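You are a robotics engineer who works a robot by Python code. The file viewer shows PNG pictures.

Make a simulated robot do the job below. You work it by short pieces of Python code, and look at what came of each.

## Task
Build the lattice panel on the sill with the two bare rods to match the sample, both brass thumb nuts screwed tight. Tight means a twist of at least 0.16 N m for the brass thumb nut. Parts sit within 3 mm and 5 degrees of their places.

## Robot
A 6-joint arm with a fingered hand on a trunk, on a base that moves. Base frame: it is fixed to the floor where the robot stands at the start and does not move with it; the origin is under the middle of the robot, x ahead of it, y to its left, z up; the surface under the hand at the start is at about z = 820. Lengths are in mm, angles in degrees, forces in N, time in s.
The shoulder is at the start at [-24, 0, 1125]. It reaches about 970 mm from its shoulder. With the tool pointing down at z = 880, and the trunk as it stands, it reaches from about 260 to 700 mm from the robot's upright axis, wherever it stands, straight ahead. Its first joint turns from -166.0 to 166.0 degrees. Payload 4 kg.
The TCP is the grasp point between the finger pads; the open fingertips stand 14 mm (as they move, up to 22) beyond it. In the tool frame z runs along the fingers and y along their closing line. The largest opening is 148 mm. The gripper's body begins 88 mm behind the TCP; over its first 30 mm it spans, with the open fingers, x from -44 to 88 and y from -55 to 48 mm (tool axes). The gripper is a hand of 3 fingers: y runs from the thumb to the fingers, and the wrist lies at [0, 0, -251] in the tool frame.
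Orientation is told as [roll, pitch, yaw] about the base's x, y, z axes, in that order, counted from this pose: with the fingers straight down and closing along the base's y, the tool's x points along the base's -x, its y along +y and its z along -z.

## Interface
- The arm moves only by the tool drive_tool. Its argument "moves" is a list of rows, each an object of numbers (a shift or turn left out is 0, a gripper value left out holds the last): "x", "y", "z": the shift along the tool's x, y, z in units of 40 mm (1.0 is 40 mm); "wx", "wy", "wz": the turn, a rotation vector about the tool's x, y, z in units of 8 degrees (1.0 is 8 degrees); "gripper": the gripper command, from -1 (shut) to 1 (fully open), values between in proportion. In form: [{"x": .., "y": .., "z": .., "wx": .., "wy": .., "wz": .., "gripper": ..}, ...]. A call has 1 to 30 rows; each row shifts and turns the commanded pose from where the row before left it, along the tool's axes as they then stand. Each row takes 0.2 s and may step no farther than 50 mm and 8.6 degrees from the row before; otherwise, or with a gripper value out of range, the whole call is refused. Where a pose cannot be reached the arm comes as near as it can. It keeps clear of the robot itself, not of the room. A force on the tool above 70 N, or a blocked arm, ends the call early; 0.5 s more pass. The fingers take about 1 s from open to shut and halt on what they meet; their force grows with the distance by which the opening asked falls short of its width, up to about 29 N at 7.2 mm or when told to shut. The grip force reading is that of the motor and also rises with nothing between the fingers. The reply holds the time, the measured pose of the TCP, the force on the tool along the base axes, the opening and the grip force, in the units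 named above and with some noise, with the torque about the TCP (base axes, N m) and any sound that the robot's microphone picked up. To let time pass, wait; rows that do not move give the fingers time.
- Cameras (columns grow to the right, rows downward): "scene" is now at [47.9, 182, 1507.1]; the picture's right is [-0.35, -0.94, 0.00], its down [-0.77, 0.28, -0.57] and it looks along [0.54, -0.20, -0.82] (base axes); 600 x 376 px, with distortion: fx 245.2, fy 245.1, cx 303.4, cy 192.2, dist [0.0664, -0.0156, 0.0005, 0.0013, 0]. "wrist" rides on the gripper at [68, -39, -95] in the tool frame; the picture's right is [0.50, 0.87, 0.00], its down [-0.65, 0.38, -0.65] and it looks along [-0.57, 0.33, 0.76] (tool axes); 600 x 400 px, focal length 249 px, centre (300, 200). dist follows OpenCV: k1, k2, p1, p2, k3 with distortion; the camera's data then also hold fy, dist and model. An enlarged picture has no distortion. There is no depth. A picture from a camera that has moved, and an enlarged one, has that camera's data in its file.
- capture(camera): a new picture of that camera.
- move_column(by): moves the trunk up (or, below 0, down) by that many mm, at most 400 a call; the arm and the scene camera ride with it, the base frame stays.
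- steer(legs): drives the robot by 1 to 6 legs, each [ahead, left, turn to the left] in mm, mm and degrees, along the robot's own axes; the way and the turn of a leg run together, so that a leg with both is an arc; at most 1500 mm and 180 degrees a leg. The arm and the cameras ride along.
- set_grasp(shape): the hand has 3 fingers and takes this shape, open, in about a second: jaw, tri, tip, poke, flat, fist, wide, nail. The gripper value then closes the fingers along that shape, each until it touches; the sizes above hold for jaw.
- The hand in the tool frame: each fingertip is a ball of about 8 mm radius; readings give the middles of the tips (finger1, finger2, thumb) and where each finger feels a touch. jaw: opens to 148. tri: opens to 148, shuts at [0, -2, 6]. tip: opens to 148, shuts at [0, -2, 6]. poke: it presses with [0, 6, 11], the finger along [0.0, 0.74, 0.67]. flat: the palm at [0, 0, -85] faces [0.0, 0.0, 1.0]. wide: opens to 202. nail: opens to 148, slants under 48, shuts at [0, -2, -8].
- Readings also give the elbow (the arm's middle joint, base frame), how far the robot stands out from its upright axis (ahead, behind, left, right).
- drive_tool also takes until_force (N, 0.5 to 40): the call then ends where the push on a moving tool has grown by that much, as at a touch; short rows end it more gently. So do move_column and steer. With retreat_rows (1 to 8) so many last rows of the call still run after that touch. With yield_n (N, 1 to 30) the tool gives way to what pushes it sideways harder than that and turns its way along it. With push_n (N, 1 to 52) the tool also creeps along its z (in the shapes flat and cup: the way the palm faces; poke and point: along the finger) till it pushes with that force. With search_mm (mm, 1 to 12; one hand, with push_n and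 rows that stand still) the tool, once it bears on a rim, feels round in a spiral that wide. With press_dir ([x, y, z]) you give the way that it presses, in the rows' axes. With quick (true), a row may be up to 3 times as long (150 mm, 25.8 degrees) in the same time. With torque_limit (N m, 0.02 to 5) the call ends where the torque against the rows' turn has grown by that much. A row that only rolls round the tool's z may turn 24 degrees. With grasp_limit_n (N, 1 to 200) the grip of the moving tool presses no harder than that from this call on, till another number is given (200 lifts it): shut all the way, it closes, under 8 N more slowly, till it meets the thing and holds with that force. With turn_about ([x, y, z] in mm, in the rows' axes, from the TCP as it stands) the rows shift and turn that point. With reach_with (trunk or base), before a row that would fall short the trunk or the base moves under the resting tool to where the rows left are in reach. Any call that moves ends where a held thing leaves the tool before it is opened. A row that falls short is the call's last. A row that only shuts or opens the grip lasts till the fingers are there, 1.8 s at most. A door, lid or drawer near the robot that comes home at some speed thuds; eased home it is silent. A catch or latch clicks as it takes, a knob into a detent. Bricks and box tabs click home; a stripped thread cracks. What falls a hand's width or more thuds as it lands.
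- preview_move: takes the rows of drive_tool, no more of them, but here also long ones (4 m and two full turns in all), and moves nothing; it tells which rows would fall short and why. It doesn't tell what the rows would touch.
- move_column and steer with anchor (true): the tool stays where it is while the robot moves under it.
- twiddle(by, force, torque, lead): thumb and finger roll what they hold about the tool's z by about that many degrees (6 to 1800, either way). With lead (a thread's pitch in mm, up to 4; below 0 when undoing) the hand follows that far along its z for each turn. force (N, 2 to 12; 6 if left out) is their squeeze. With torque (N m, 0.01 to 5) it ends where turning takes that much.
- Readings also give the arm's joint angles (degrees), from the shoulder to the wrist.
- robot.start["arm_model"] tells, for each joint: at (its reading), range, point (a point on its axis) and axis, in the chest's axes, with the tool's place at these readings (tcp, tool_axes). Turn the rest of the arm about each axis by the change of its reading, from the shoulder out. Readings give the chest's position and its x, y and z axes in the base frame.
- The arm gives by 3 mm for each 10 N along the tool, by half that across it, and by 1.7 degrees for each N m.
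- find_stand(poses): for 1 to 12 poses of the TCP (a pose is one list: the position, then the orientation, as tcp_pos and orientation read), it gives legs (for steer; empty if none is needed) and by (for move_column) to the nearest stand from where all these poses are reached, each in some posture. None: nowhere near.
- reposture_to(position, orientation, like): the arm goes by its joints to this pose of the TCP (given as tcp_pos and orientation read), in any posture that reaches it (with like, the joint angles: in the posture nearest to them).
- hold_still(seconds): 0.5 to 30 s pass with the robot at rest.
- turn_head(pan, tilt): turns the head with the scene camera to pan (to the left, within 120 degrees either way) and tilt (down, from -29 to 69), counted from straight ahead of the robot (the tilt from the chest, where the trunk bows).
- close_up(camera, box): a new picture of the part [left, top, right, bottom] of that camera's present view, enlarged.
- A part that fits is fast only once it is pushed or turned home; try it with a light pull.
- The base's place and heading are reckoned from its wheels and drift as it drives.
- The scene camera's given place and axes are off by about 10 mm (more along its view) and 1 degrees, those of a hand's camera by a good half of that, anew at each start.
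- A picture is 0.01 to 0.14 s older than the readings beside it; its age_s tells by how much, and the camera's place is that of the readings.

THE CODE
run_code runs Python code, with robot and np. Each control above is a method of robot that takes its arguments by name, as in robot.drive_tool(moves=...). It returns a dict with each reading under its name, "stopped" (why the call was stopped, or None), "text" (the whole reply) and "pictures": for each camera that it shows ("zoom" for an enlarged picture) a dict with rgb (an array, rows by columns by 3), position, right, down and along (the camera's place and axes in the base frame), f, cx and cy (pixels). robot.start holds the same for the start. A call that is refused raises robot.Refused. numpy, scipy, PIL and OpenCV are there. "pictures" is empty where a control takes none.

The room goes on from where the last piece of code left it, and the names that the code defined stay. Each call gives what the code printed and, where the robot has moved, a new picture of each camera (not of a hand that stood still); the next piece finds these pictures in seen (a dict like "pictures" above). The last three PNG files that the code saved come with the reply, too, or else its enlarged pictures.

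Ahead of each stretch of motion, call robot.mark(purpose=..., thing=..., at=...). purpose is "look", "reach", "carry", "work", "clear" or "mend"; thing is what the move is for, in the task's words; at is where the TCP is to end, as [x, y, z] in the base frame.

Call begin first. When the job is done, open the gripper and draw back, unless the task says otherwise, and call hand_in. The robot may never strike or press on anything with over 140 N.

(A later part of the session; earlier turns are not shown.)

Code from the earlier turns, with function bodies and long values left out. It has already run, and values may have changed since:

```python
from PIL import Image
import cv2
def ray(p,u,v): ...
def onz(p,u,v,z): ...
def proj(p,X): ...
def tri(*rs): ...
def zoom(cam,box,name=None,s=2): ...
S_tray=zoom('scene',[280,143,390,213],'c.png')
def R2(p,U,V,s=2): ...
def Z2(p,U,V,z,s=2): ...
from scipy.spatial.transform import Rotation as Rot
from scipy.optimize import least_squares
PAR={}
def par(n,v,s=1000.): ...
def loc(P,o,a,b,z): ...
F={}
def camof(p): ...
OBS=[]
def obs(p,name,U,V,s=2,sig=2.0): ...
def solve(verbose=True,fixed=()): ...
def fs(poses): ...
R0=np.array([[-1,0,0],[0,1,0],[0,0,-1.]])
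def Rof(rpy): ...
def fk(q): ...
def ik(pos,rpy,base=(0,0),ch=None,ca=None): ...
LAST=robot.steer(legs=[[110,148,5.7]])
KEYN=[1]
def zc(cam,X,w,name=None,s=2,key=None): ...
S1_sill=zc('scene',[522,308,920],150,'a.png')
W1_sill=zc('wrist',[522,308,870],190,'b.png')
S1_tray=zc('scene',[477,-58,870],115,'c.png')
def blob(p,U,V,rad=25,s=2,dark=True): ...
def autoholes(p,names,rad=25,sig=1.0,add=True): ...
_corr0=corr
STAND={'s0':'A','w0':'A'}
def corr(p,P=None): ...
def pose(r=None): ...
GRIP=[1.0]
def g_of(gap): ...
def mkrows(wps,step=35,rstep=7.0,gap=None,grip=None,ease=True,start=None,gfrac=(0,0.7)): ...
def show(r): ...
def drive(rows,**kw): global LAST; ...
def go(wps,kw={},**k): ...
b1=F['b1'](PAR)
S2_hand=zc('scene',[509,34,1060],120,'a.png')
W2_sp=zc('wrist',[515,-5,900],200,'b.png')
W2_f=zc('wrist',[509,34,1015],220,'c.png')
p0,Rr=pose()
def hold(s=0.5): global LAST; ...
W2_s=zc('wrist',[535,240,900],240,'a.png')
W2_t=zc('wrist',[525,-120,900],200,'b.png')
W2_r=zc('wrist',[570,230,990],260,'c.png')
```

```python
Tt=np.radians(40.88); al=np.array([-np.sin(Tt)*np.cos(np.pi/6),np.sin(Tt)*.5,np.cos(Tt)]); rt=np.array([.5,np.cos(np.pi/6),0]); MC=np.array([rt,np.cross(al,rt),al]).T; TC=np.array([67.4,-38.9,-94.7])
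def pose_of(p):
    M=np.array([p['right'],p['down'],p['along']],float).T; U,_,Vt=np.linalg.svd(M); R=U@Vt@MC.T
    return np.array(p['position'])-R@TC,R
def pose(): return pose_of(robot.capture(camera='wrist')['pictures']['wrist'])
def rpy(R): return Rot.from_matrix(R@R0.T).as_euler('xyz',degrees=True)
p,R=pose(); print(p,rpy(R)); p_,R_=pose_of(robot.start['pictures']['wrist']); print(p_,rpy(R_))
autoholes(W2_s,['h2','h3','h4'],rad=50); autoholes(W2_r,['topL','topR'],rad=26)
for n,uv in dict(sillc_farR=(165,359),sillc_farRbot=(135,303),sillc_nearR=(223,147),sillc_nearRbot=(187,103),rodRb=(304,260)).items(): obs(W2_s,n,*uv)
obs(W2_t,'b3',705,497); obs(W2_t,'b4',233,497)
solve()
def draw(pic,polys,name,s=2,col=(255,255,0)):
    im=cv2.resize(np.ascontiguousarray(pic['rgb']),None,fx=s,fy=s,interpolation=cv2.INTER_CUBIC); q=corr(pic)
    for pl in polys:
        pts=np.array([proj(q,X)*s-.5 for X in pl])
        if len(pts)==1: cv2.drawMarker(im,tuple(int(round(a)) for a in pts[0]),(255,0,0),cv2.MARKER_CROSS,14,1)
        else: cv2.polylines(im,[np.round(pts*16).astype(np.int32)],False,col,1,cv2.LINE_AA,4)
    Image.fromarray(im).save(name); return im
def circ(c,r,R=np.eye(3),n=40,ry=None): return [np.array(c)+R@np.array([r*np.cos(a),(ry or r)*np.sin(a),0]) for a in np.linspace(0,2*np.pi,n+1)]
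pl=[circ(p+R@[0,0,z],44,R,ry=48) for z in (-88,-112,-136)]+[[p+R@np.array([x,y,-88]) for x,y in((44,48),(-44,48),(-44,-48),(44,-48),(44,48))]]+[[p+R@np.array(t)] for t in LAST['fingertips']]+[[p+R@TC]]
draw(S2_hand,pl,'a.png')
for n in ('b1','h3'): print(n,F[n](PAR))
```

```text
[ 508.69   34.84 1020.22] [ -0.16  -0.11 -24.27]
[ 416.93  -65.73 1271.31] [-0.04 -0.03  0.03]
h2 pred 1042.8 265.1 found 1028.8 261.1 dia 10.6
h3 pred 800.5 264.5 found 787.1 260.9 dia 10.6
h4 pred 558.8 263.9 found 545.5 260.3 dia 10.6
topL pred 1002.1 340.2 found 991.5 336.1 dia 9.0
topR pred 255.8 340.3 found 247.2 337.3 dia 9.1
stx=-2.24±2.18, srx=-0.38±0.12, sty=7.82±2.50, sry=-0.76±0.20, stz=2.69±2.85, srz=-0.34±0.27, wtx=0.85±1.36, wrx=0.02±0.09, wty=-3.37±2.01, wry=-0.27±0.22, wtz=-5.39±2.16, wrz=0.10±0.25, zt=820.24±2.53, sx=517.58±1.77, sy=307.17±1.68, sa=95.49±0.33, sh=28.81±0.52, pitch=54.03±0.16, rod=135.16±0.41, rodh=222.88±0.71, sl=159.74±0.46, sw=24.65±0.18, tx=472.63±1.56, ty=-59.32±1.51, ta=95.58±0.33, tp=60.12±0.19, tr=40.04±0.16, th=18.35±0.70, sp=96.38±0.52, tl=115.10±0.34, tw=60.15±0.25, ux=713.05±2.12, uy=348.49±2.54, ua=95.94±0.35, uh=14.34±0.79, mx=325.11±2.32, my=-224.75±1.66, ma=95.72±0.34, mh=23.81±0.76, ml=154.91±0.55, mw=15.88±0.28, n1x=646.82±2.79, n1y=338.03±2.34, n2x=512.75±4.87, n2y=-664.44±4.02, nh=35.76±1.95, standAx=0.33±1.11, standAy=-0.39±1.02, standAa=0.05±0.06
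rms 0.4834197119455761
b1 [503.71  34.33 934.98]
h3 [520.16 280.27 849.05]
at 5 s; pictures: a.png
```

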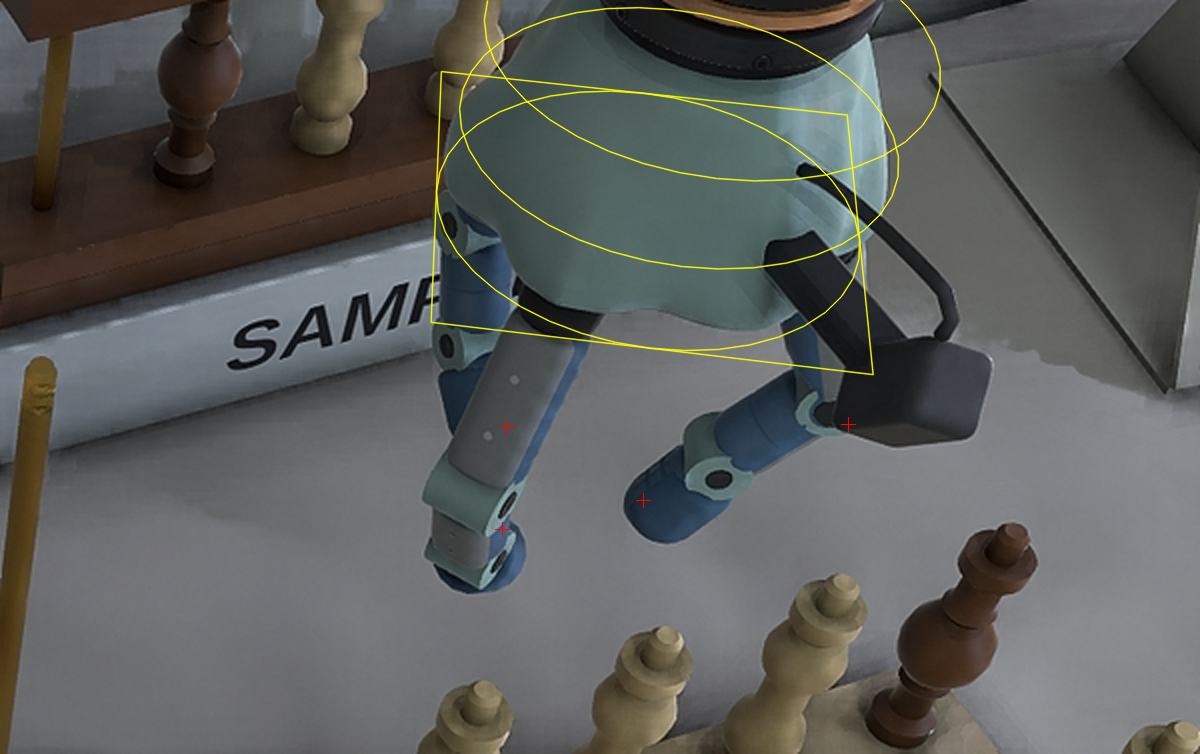

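```python
def prof(X,rs): return [circ(np.array(X)-[0,0,h],r) for h,r in rs]
pr=[(0,3.2),(2,4.8),(11,4.8),(11,10),(17,10),(96,10)]
draw(W2_t,prof(F['b3'](PAR),pr)+prof(F['b4'](PAR),pr),'a.png')
S2_samp=zc('scene',[735,-20,1020],60,'b.png')
draw(S1_tray,prof(F['f4'](PAR),pr)+prof(F['f1'](PAR),pr),'c.png')
```

```text
at 5 s; pictures: a.png, b.png, c.png
```

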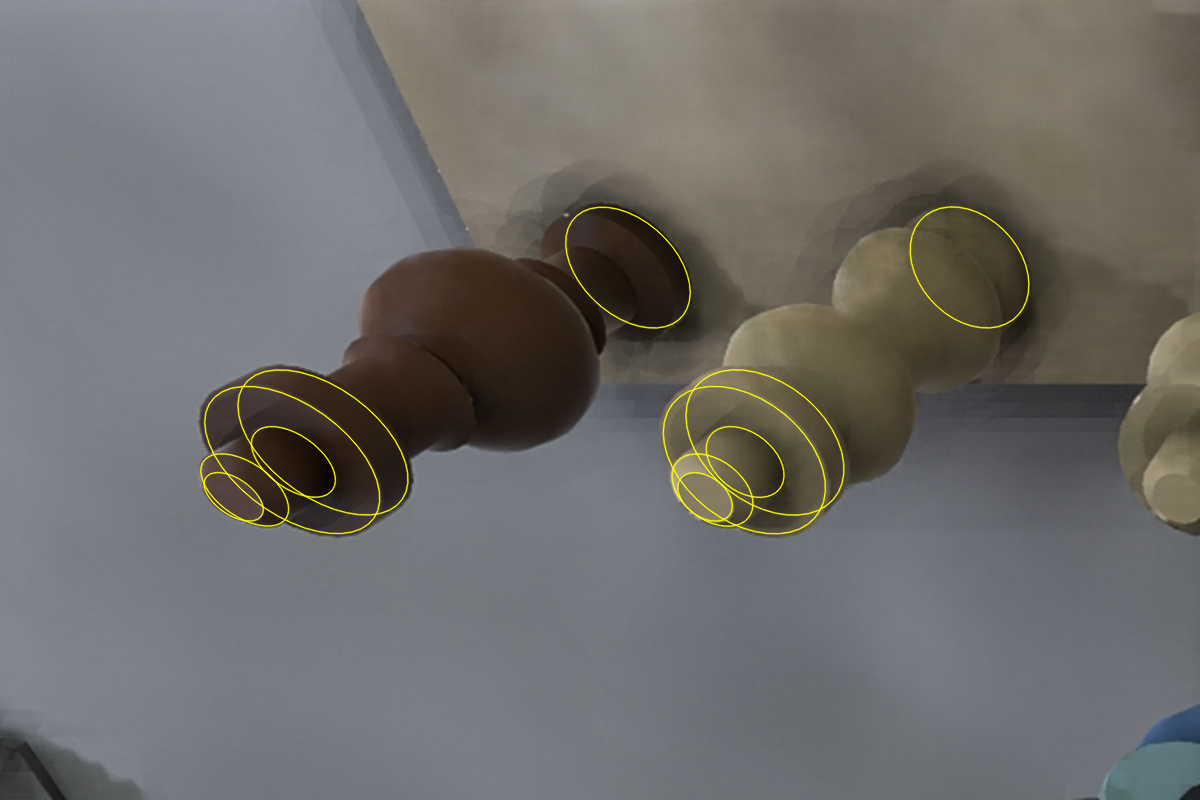

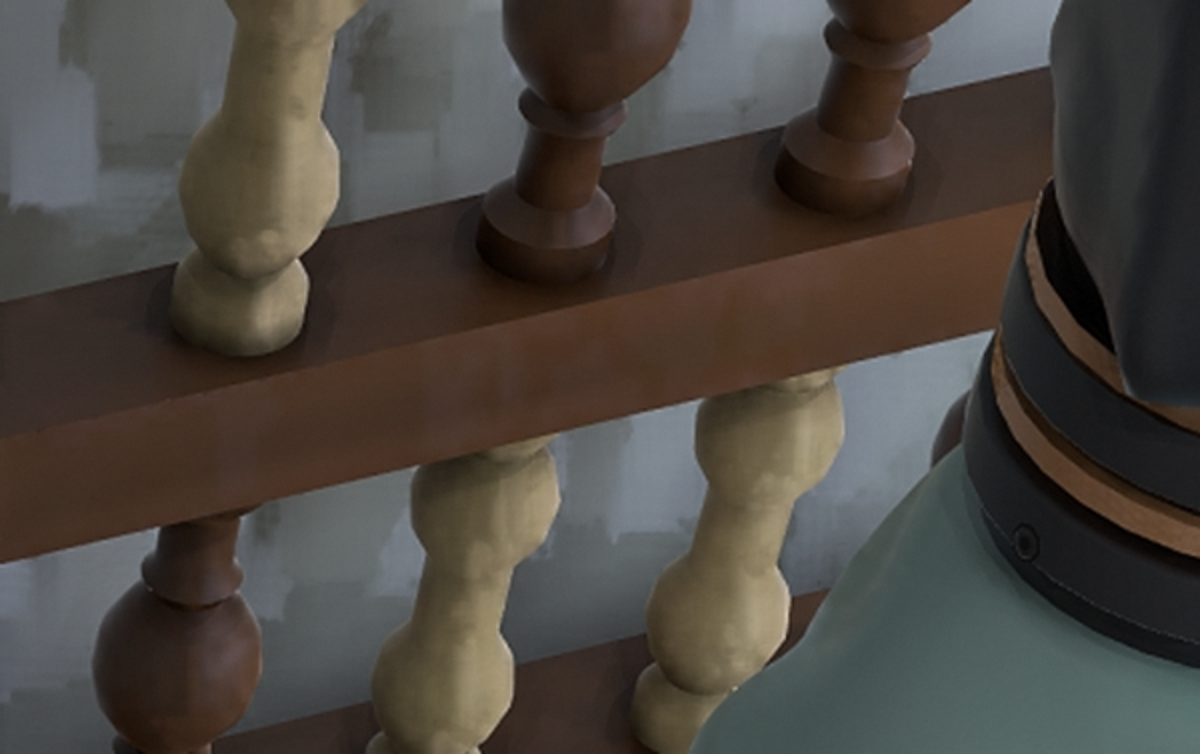

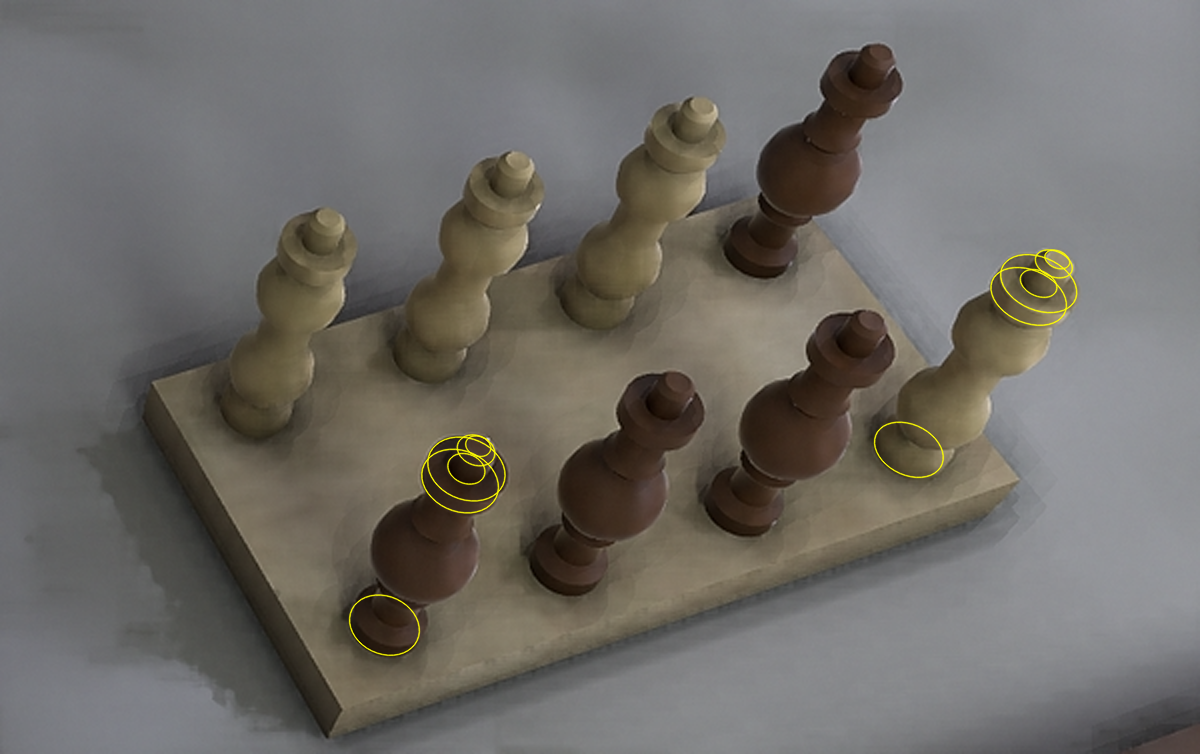

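```python
b1=F['b1'](PAR)
go([([b1[0],b1[1],965],[0,0,-24.4]),([b1[0],b1[1],917],[0,0,-24.4])],step=28)
p,R=pose(); print(p,rpy(R),LAST['fingertips'])
W3=zc('wrist',p,200,None)
draw(W3,prof(b1,pr)+[[p+R@np.array(t)] for t in LAST['fingertips']]+[[p+R@[0,0,5]]],'a.png')
Image.fromarray(W3['rgb']).resize((1200,800),Image.BICUBIC).save('b.png')
```

```text
t 6.5 | tcp_pos [505.3, 34.1, 917.4] | orientation [0.0, -0.2, -24.2] | wrist_force [-0.4, 0.4, -0.5] | torque [-0.02, 0.0, 0.01] | finger_gap 47.8 | finger_force 0.1 | stopped None
     {"joints allow a turn about the tool's z of": [250.0, -80.0]}
[503.68  34.58 916.8 ] [ -0.1   -0.14 -24.29] [[26.7, 15.9, 6.0], [-27.8, 16.1, 6.2], [-0.3, -31.6, 6.1]]
at 6 s; pictures: scene, wrist, a.png, b.png
```

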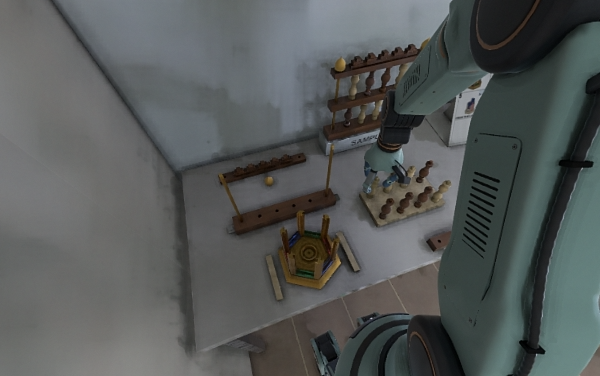

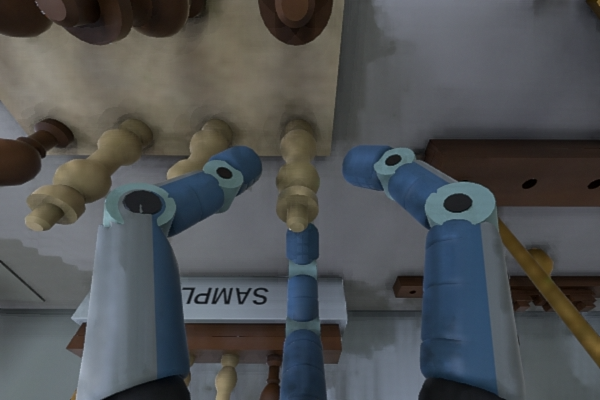

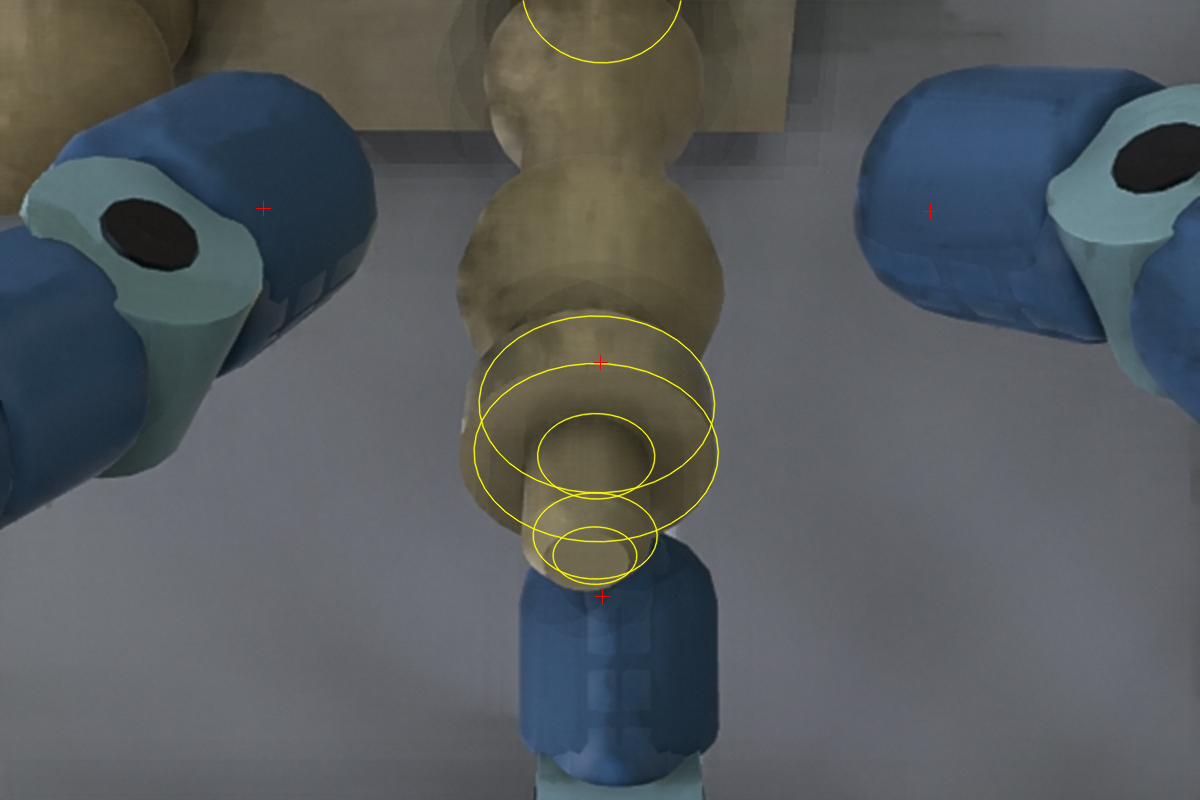

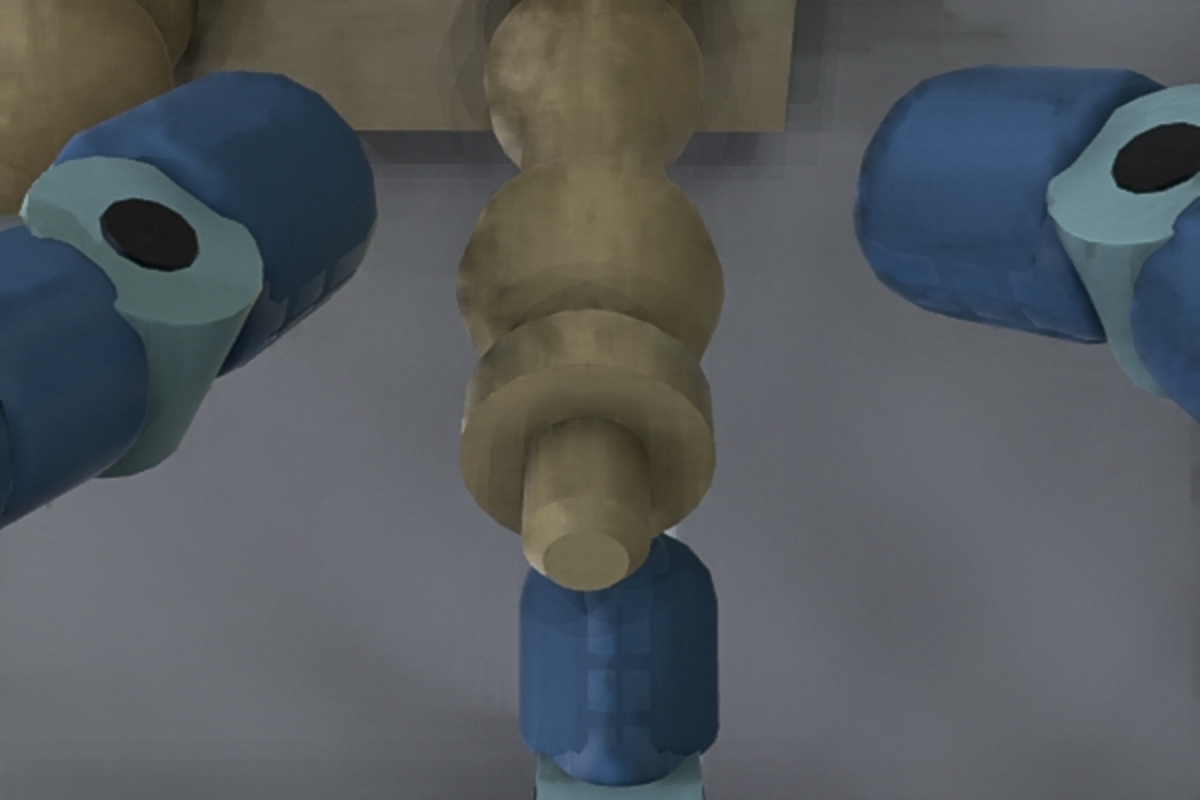

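```python
def obs(p,name,U,V,s=2,sig=2.0):
    k=p.get('key')
    if k and k+'_tx' not in PAR:
        for a in 'xyz': par(k+'_t'+a,0,0.25); par(k+'_r'+a,0,0.04)
    OBS.append((p,name,U/s,V/s,np.array(sig)/s))
par('fd',3,3)
def tipobs(pic,p,R,tips,uvs,tag,sig=(4,8)):
    pic=dict(pic); pic['key']=None
    for i,(t,uv) in enumerate(zip(tips,uvs)):
        if uv is None: continue
        t=np.array(t,float); d=np.r_[t[:2]/np.linalg.norm(t[:2])*.74,-.67]
        F[f'tip{tag}{i}']=lambda P,t=t,d=d,p=p.copy(),R=R.copy(): p+R@(t+P['fd']*d)
        obs(pic,f'tip{tag}{i}',*uv,sig=sig)
tipobs(W3,p,R,LAST['fingertips'],[(971,188),(619,624),(260,186)],'3',sig=(5,12))
obs(W3,'b1',586,561,sig=3); obs(W3,'tray_farL',784,131)
W3b=zc('wrist',F['b3'](PAR),200,'a.png'); W3c=zc('wrist',F['h3'](PAR),200,'b.png'); W3d=zc('wrist',F['f1'](PAR),200,'c.png')
for q in (W3b,W3c,W3d):
    print({n:(proj(corr(q),F[n](PAR))*2).round().tolist() for n in F if 0<proj(corr(q),F[n](PAR))[0]<600 and 0<proj(corr(q),F[n](PAR))[1]<400})
```

```text
{'b2': [1007.0, 402.0], 'b3': [227.0, 400.0]}
{'h3': [1179.0, 400.0], 'h4': [782.0, 399.0], 'rodRb': [385.0, 398.0], 'sillc_farR': [147.0, 531.0], 'sillc_farRbot': [81.0, 411.0], 'sillc_nearR': [274.0, 241.0], 'sillc_nearRbot': [185.0, 134.0]}
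{'f1': [600.0, 30.0]}
at 6 s; pictures: a.png, b.png, c.png
```

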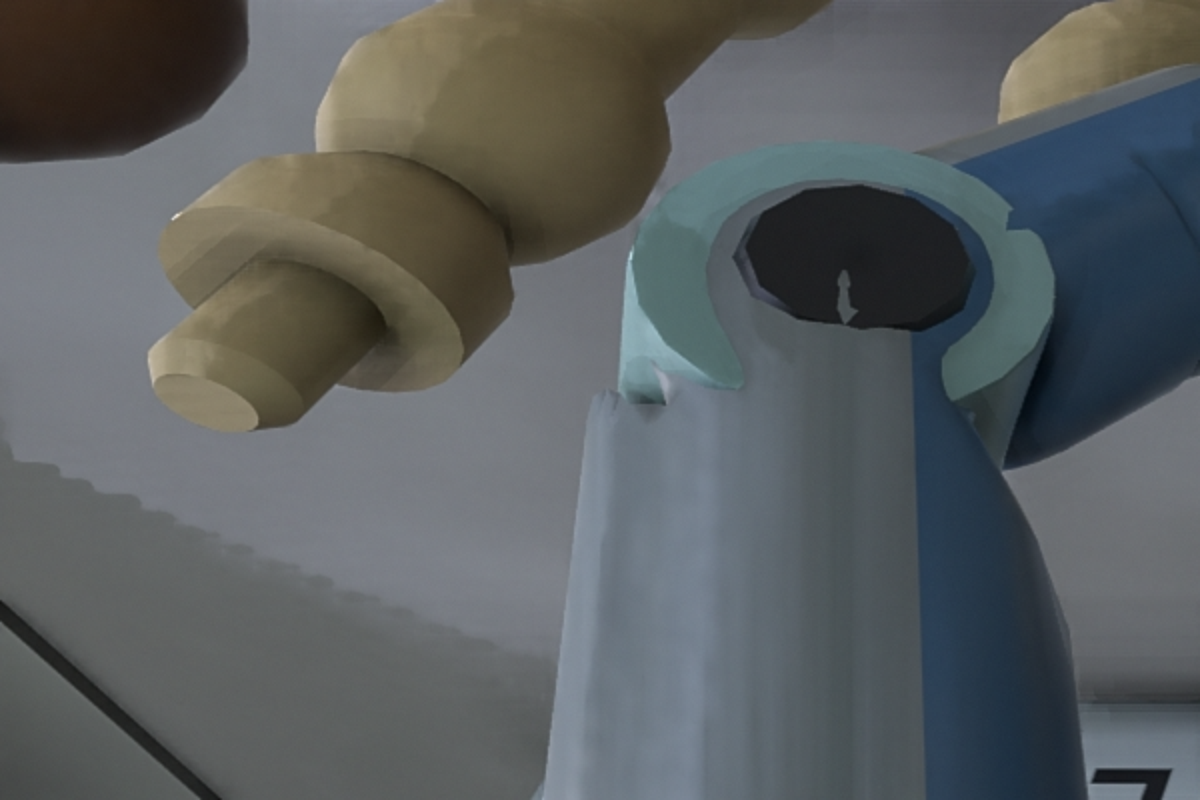

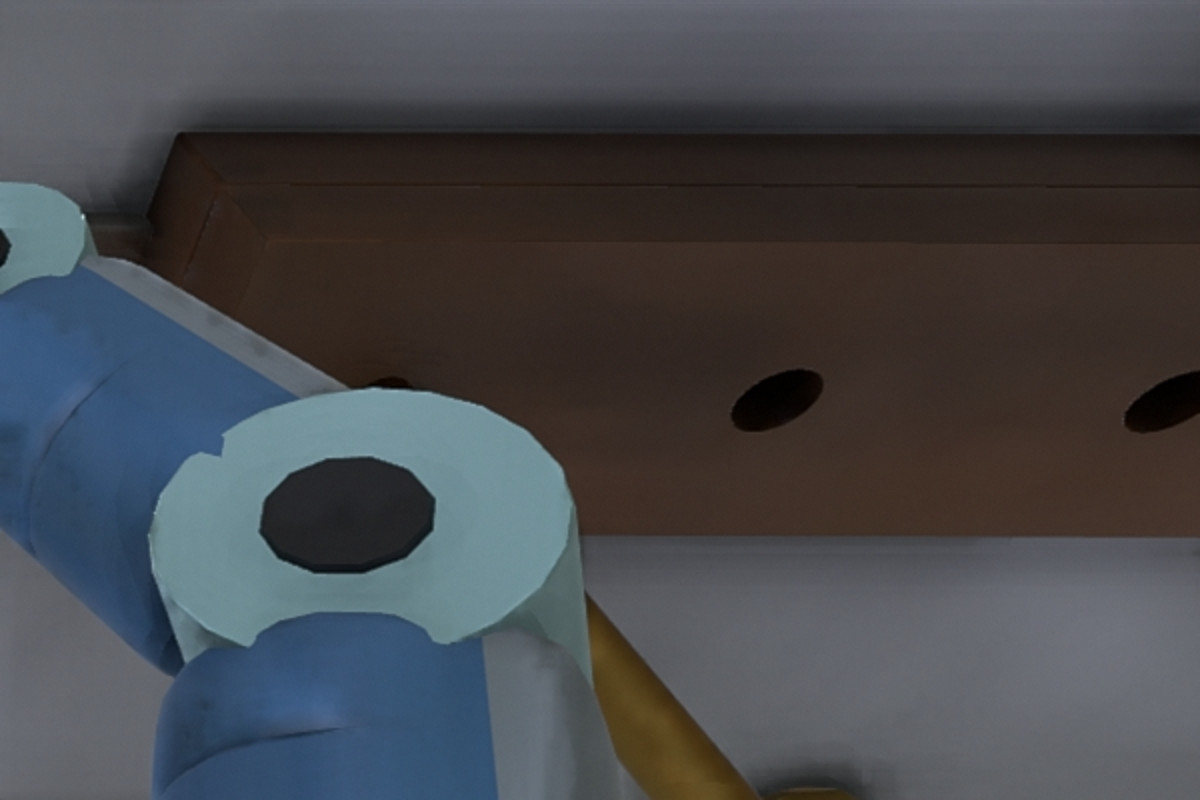

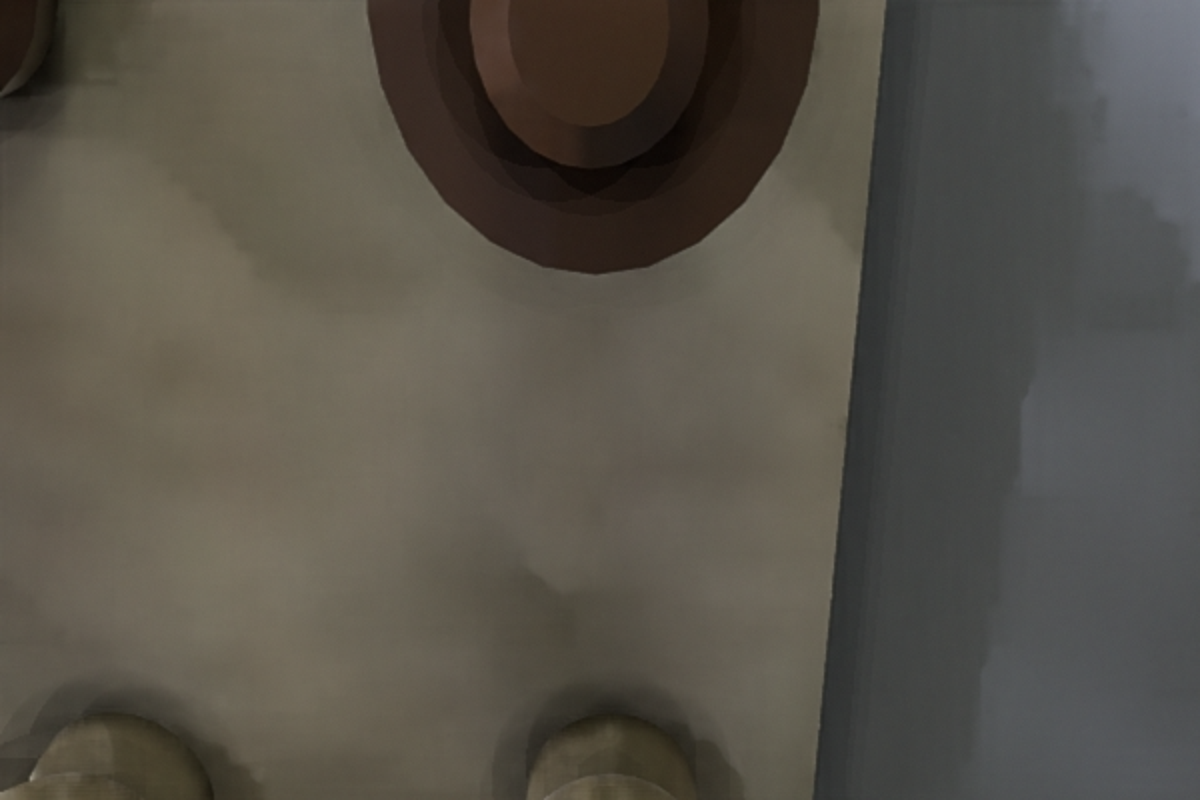

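```python
obs(W3b,'b3',205,403,sig=3); obs(W3c,'h4',777,400); obs(W3c,'sillc_nearRbot',180,132); obs(W3c,'sillc_nearR',267,238,sig=4); obs(W3d,'f1',589,30,sig=(3,8))
solve()
print(F['b1'](PAR),F['h3'](PAR),p)
```

```text
stx=-1.85±2.01, srx=-0.45±0.11, sty=4.54±1.65, sry=-0.67±0.16, stz=1.68±2.21, srz=-0.24±0.21, wtx=-0.47±0.45, wrx=0.09±0.08, wty=-1.76±0.79, wry=-0.36±0.18, wtz=-7.02±1.92, wrz=0.21±0.19, zt=822.48±1.91, sx=518.38±1.32, sy=305.15±0.70, sa=95.33±0.25, sh=28.83±0.41, pitch=54.00±0.13, rod=135.07±0.32, rodh=223.19±0.59, sl=159.69±0.35, sw=24.72±0.16, tx=472.38±1.24, ty=-60.91±0.43, ta=95.41±0.25, tp=60.05±0.14, tr=39.93±0.13, th=18.83±0.59, sp=96.50±0.43, tl=114.96±0.26, tw=60.06±0.21, ux=713.92±1.60, uy=345.92±1.31, ua=95.80±0.27, uh=14.10±0.70, mx=324.80±1.85, my=-226.23±1.11, ma=95.57±0.26, mh=23.86±0.76, ml=154.90±0.47, mw=15.89±0.27, n1x=647.58±2.42, n1y=335.67±1.28, n2x=511.19±3.94, n2y=-666.11±3.32, nh=35.77±1.95, standAx=-0.03±0.83, standAy=-0.10±0.89, standAa=0.03±0.06, fd=2.78±0.66
rms 0.5091285098112277
[503.64  32.53 937.82] [520.88 278.27 851.31] [503.68  34.58 916.8 ]
at 6 s; pictures: none, as the robot has not moved
```

```python
b1=F['b1'](PAR)
rows=mkrows([([b1[0],b1[1],b1[2]-17.3],[0,0,-24.4])])+[{'gripper':g_of(36)},{'gripper':-1}]
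drive(rows,grasp_limit_n=15)
p,R=pose(); print(p,rpy(R),LAST['fingertips'])
W4=zc('wrist',p+[0,0,-20],200,None)
pr=[(0,3.2),(2,4.9),(11,4.9),(11,10.4),(17,10.4),(96.5,10.4)]
draw(W4,prof(b1,pr)+[[p+R@np.array(t)] for t in LAST['fingertips']],'a.png')
S4=zc('scene',p+[0,0,-10],70,'b.png')
```

```text
t 8.7 | tcp_pos [504.5, 32.3, 919.9] | orientation [0.3, 0.3, -24.5] | wrist_force [0.7, 0.9, 0.4] | torque [0.0, 0.04, -0.02] | finger_gap 13.9 | finger_force 14.8 | stopped None
     {'mean force': [0.04, 0.24, 0.03], 'touch': [[8.1, 4.6, 5.4], [-7.8, 3.7, 6.6], [0.9, -9.7, 5.0]], "joints allow a turn about the tool's z of": [250.0, -80.0]}
[503.94  32.86 920.85] [  0.18   0.23 -24.51] [[11.5, 7.1, 6.7], [-10.9, 5.4, 5.4], [0.2, -13.7, 4.7]]
at 9 s; pictures: scene, wrist, a.png, b.png
```

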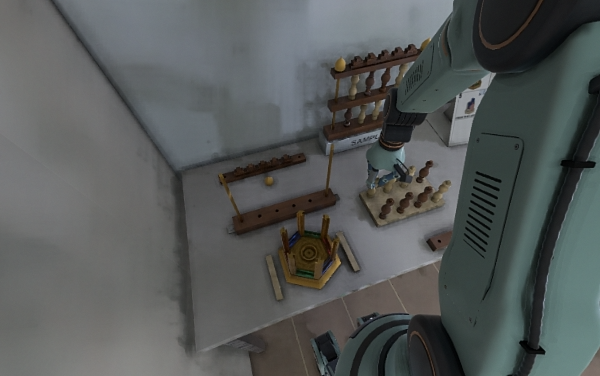

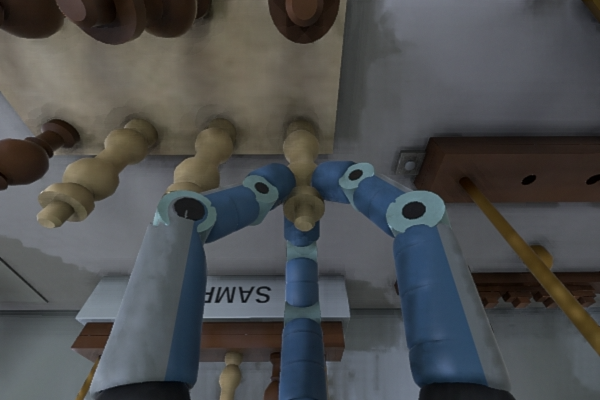

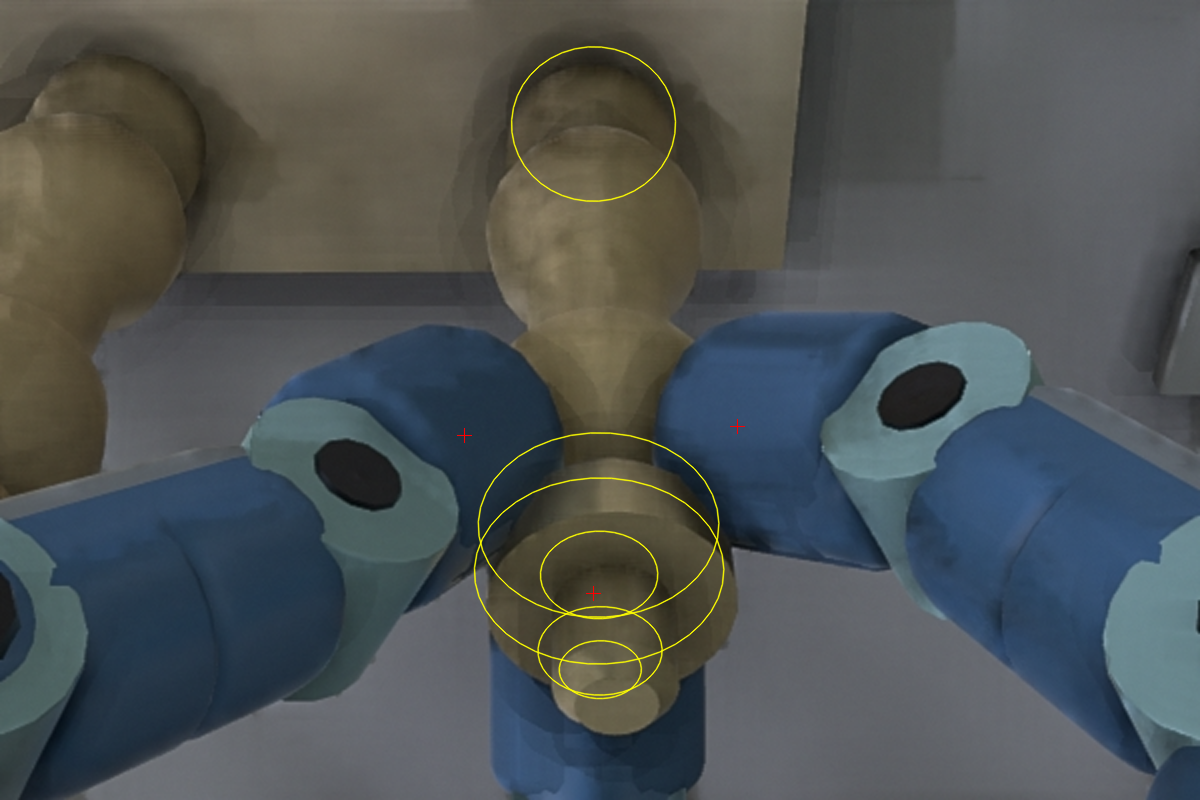

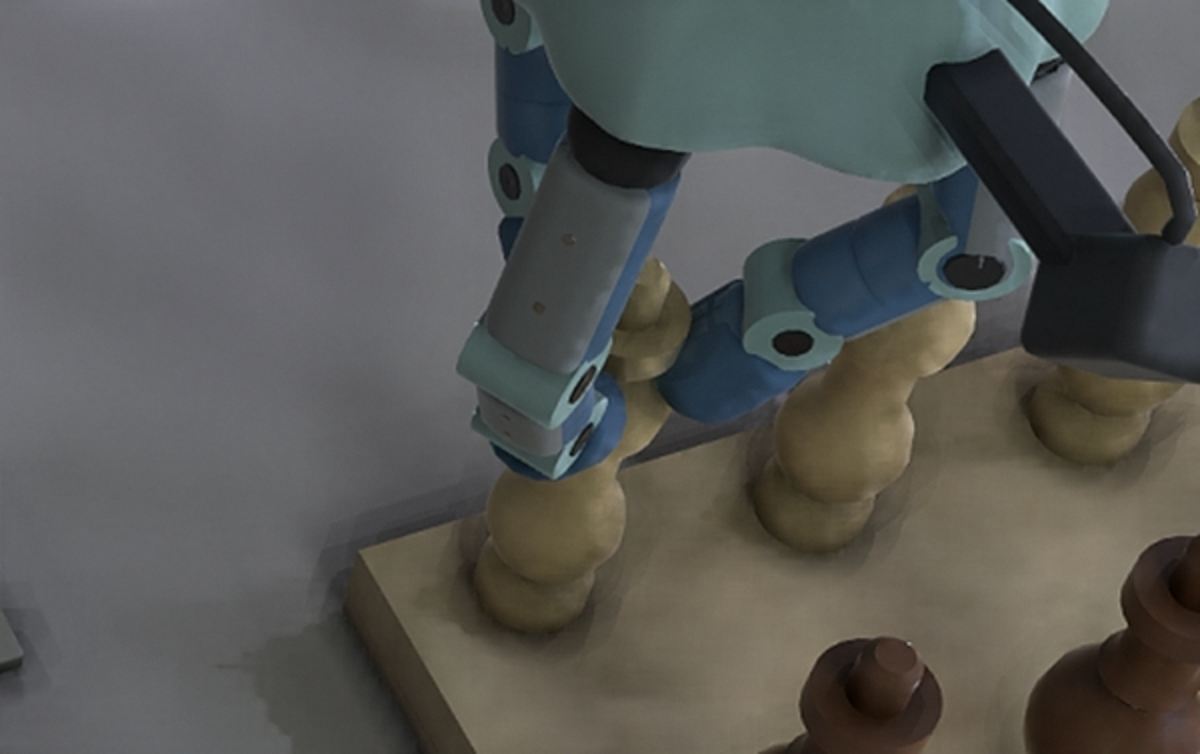

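```python
h=F['h3'](PAR); O=[0,0,-24.4]
robot.mark(purpose='carry',thing='light spindle to the sill',at=[float(h[0]),float(h[1]),927.])
p,R=pose()
go([([p[0],p[1],p[2]+25],None)],step=12,ease=False) if False else None
rows=mkrows([([p[0],p[1],990],O),([p[0]+2,p[1]+20,1150],O),([512,120,1190],O),([518,230,1190],O),([h[0],h[1],1130],O),([h[0],h[1],955],O)],step=42)
print(len(rows)); drive(rows)
p,R=pose(); print(p,rpy(R),LAST['fingertips'])
W5=zc('wrist',p+[0,0,-35],240,'a.png')
S5=zc('scene',p+[0,0,-50],80,'b.png')
```

```text
18
t 12.8 | tcp_pos [520.8, 277.3, 953.5] | orientation [0.2, -0.2, -24.5] | wrist_force [0.0, -0.4, -0.1] | torque [0.02, -0.03, -0.03] | finger_gap 13.4 | finger_force 15.0 | stopped None
     {'touch': [[7.8, 4.6, 5.1], [-8.0, 4.3, 4.3], [1.0, -9.0, 5.0]], "joints allow a turn about the tool's z of": [220.0, -120.0]}
[521.36 278.29 954.57] [  0.14  -0.06 -24.52] [[12.6, 7.3, 5.2], [-11.2, 6.9, 5.1], [0.2, -13.7, 4.7]]
at 13 s; pictures: scene, wrist, a.png, b.png
```

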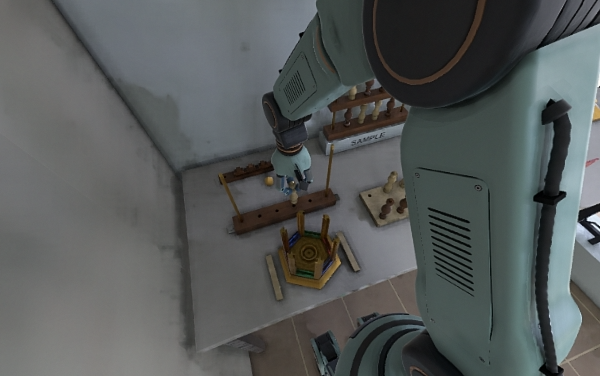

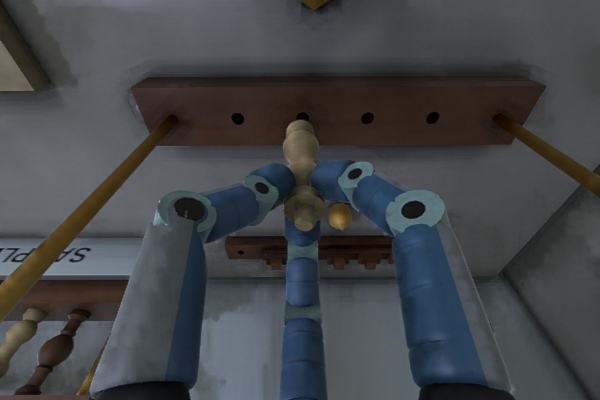

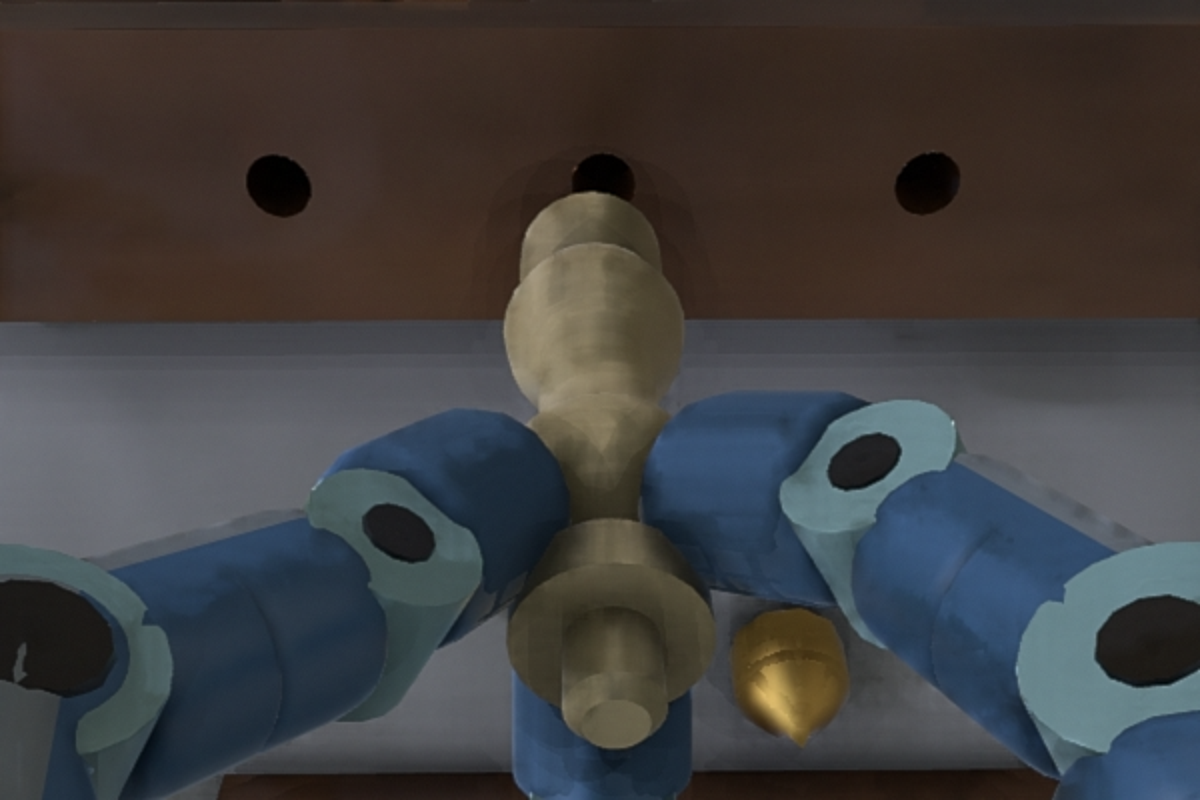

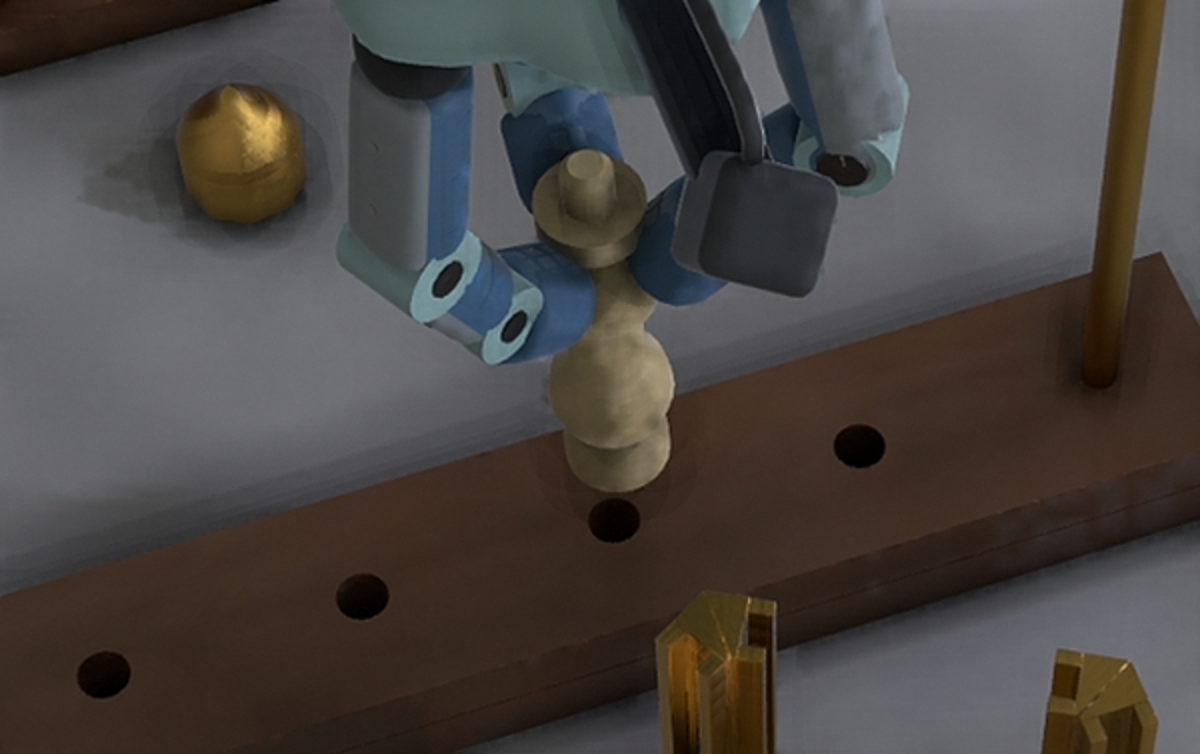

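```python
autoholes(W5,['h2','h4'],rad=50); autoholes(S5,['h1','h2','h4'],rad=40)
obs(W5,'n1t',802,747,sig=3); obs(S5,'n1t',229,86,sig=3); obs(S5,'sillc_farR',1162,252)
solve()
LEN=107.5
def axisR(a):
    a=a/np.linalg.norm(a); x=np.cross([0,1,0],a); x/=np.linalg.norm(x); return np.array([x,np.cross(a,x),a]).T
def spcirc(T,a,h,r,n=40): return circ(T-a*h,r,axisR(a),n)
def fitsp(ob,p,R,tips,hg=27,sg=(0.6,0.6,2.5)):
    c=np.mean(tips,0); G=p+R@c
    def un(x):
        a=np.array([x[3],x[4],1.]); return x[:3],a/np.linalg.norm(a)
    def res(x):
        T,a=un(x); out=list((T-a*hg-G)/sg)
        for o in ob:
            q=corr(o[1])
            if o[0]=='pt': out+=list((proj(q,T-a*o[2])*2-o[3:5])/2.5)
            else:
                uv=np.array([proj(q,X)*2 for X in spcirc(T,a,o[2],o[3],72)])
                val={'u':(uv[:,0].max()+uv[:,0].min())/2,'vmin':uv[:,1].min(),'vmax':uv[:,1].max(),'w':np.ptp(uv[:,0])}[o[0]]
                out.append((val-o[4])/2)
        return out
    S=least_squares(res,np.r_[G+[0,0,hg],0,0]); T,a=un(S.x)
    print('top',T,'tilt deg',np.degrees(a[:2]),'tip',T-a*LEN,'tip in tool',R.T@(T-a*LEN-p),'res',S.fun.round(1))
    return T,a
T,a=fitsp([('pt',W5,0,617,724),('pt',S5,0,587,163),('u',W5,93,10.4,590.5),('vmin',W5,96.5,10.4,192),('u',S5,93,10.4,617.5),('vmax',S5,96.5,10.4,492)],p,R,LAST['fingertips'])
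print('hole',F['h3'](PAR))
pr2=pr+[(90.5,10.4),(LEN,3.2)]
draw(W5,[spcirc(T,a,h_,r_) for h_,r_ in pr2]+[circ(F['h3'](PAR),5.3)],'a.png')
draw(S5,[spcirc(T,a,h_,r_) for h_,r_ in pr2]+[circ(F['h3'](PAR),5.3)],'b.png')
```

```text
h2 pred 922.4 175.5 found 927.5 183.5 dia 10.5
h4 pred 273.4 178.0 found 278.6 185.8 dia 10.6
h1 pred 101.0 674.5 found 104.0 675.0 dia 10.6
h2 pred 359.1 596.7 found 363.0 597.2 dia 10.5
h4 pred 855.6 447.1 found 859.7 446.5 dia 10.7
stx=-4.14±1.33, srx=-0.41±0.11, sty=4.41±1.55, sry=-0.57±0.09, stz=0.58±2.12, srz=-0.01±0.09, wtx=-0.23±0.31, wrx=0.02±0.07, wty=-1.89±0.79, wry=-0.49±0.08, wtz=-7.31±1.82, wrz=0.40±0.08, zt=822.40±1.76, sx=519.62±1.00, sy=305.89±0.44, sa=95.09±0.10, sh=28.92±0.39, pitch=54.16±0.09, rod=135.39±0.25, rodh=223.25±0.53, sl=160.09±0.26, sw=24.77±0.15, tx=471.95±1.00, ty=-60.76±0.44, ta=95.16±0.11, tp=60.12±0.12, tr=40.01±0.12, th=18.83±0.58, sp=96.59±0.42, tl=115.17±0.23, tw=60.19±0.20, ux=715.69±1.13, uy=345.96±0.70, ua=95.54±0.16, uh=14.43±0.67, mx=323.37±1.30, my=-225.64±0.86, ma=95.33±0.13, mh=23.82±0.76, ml=155.14±0.42, mw=15.92±0.27, n1x=649.40±1.80, n1y=336.86±0.71, n2x=508.09±2.27, n2y=-666.74±2.74, nh=35.97±1.57, standAx=-0.94±0.59, standAy=-0.21±0.73, standAa=0.04±0.06, fd=2.86±0.63
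rms 0.5160757870061574
top [520.76 279.15 975.33] tilt deg [-0.81  1.36] tip [522.27 276.59 867.87] tip in tool [-1.44 -1.38 86.7 ] res [ 0.3 -0.3 -0.5 -0.3  0.7 -0.3  1.6  0.1 -0.2 -0.  -0.3]
hole [522.02 278.91 851.32]
at 13 s; pictures: a.png, b.png
```

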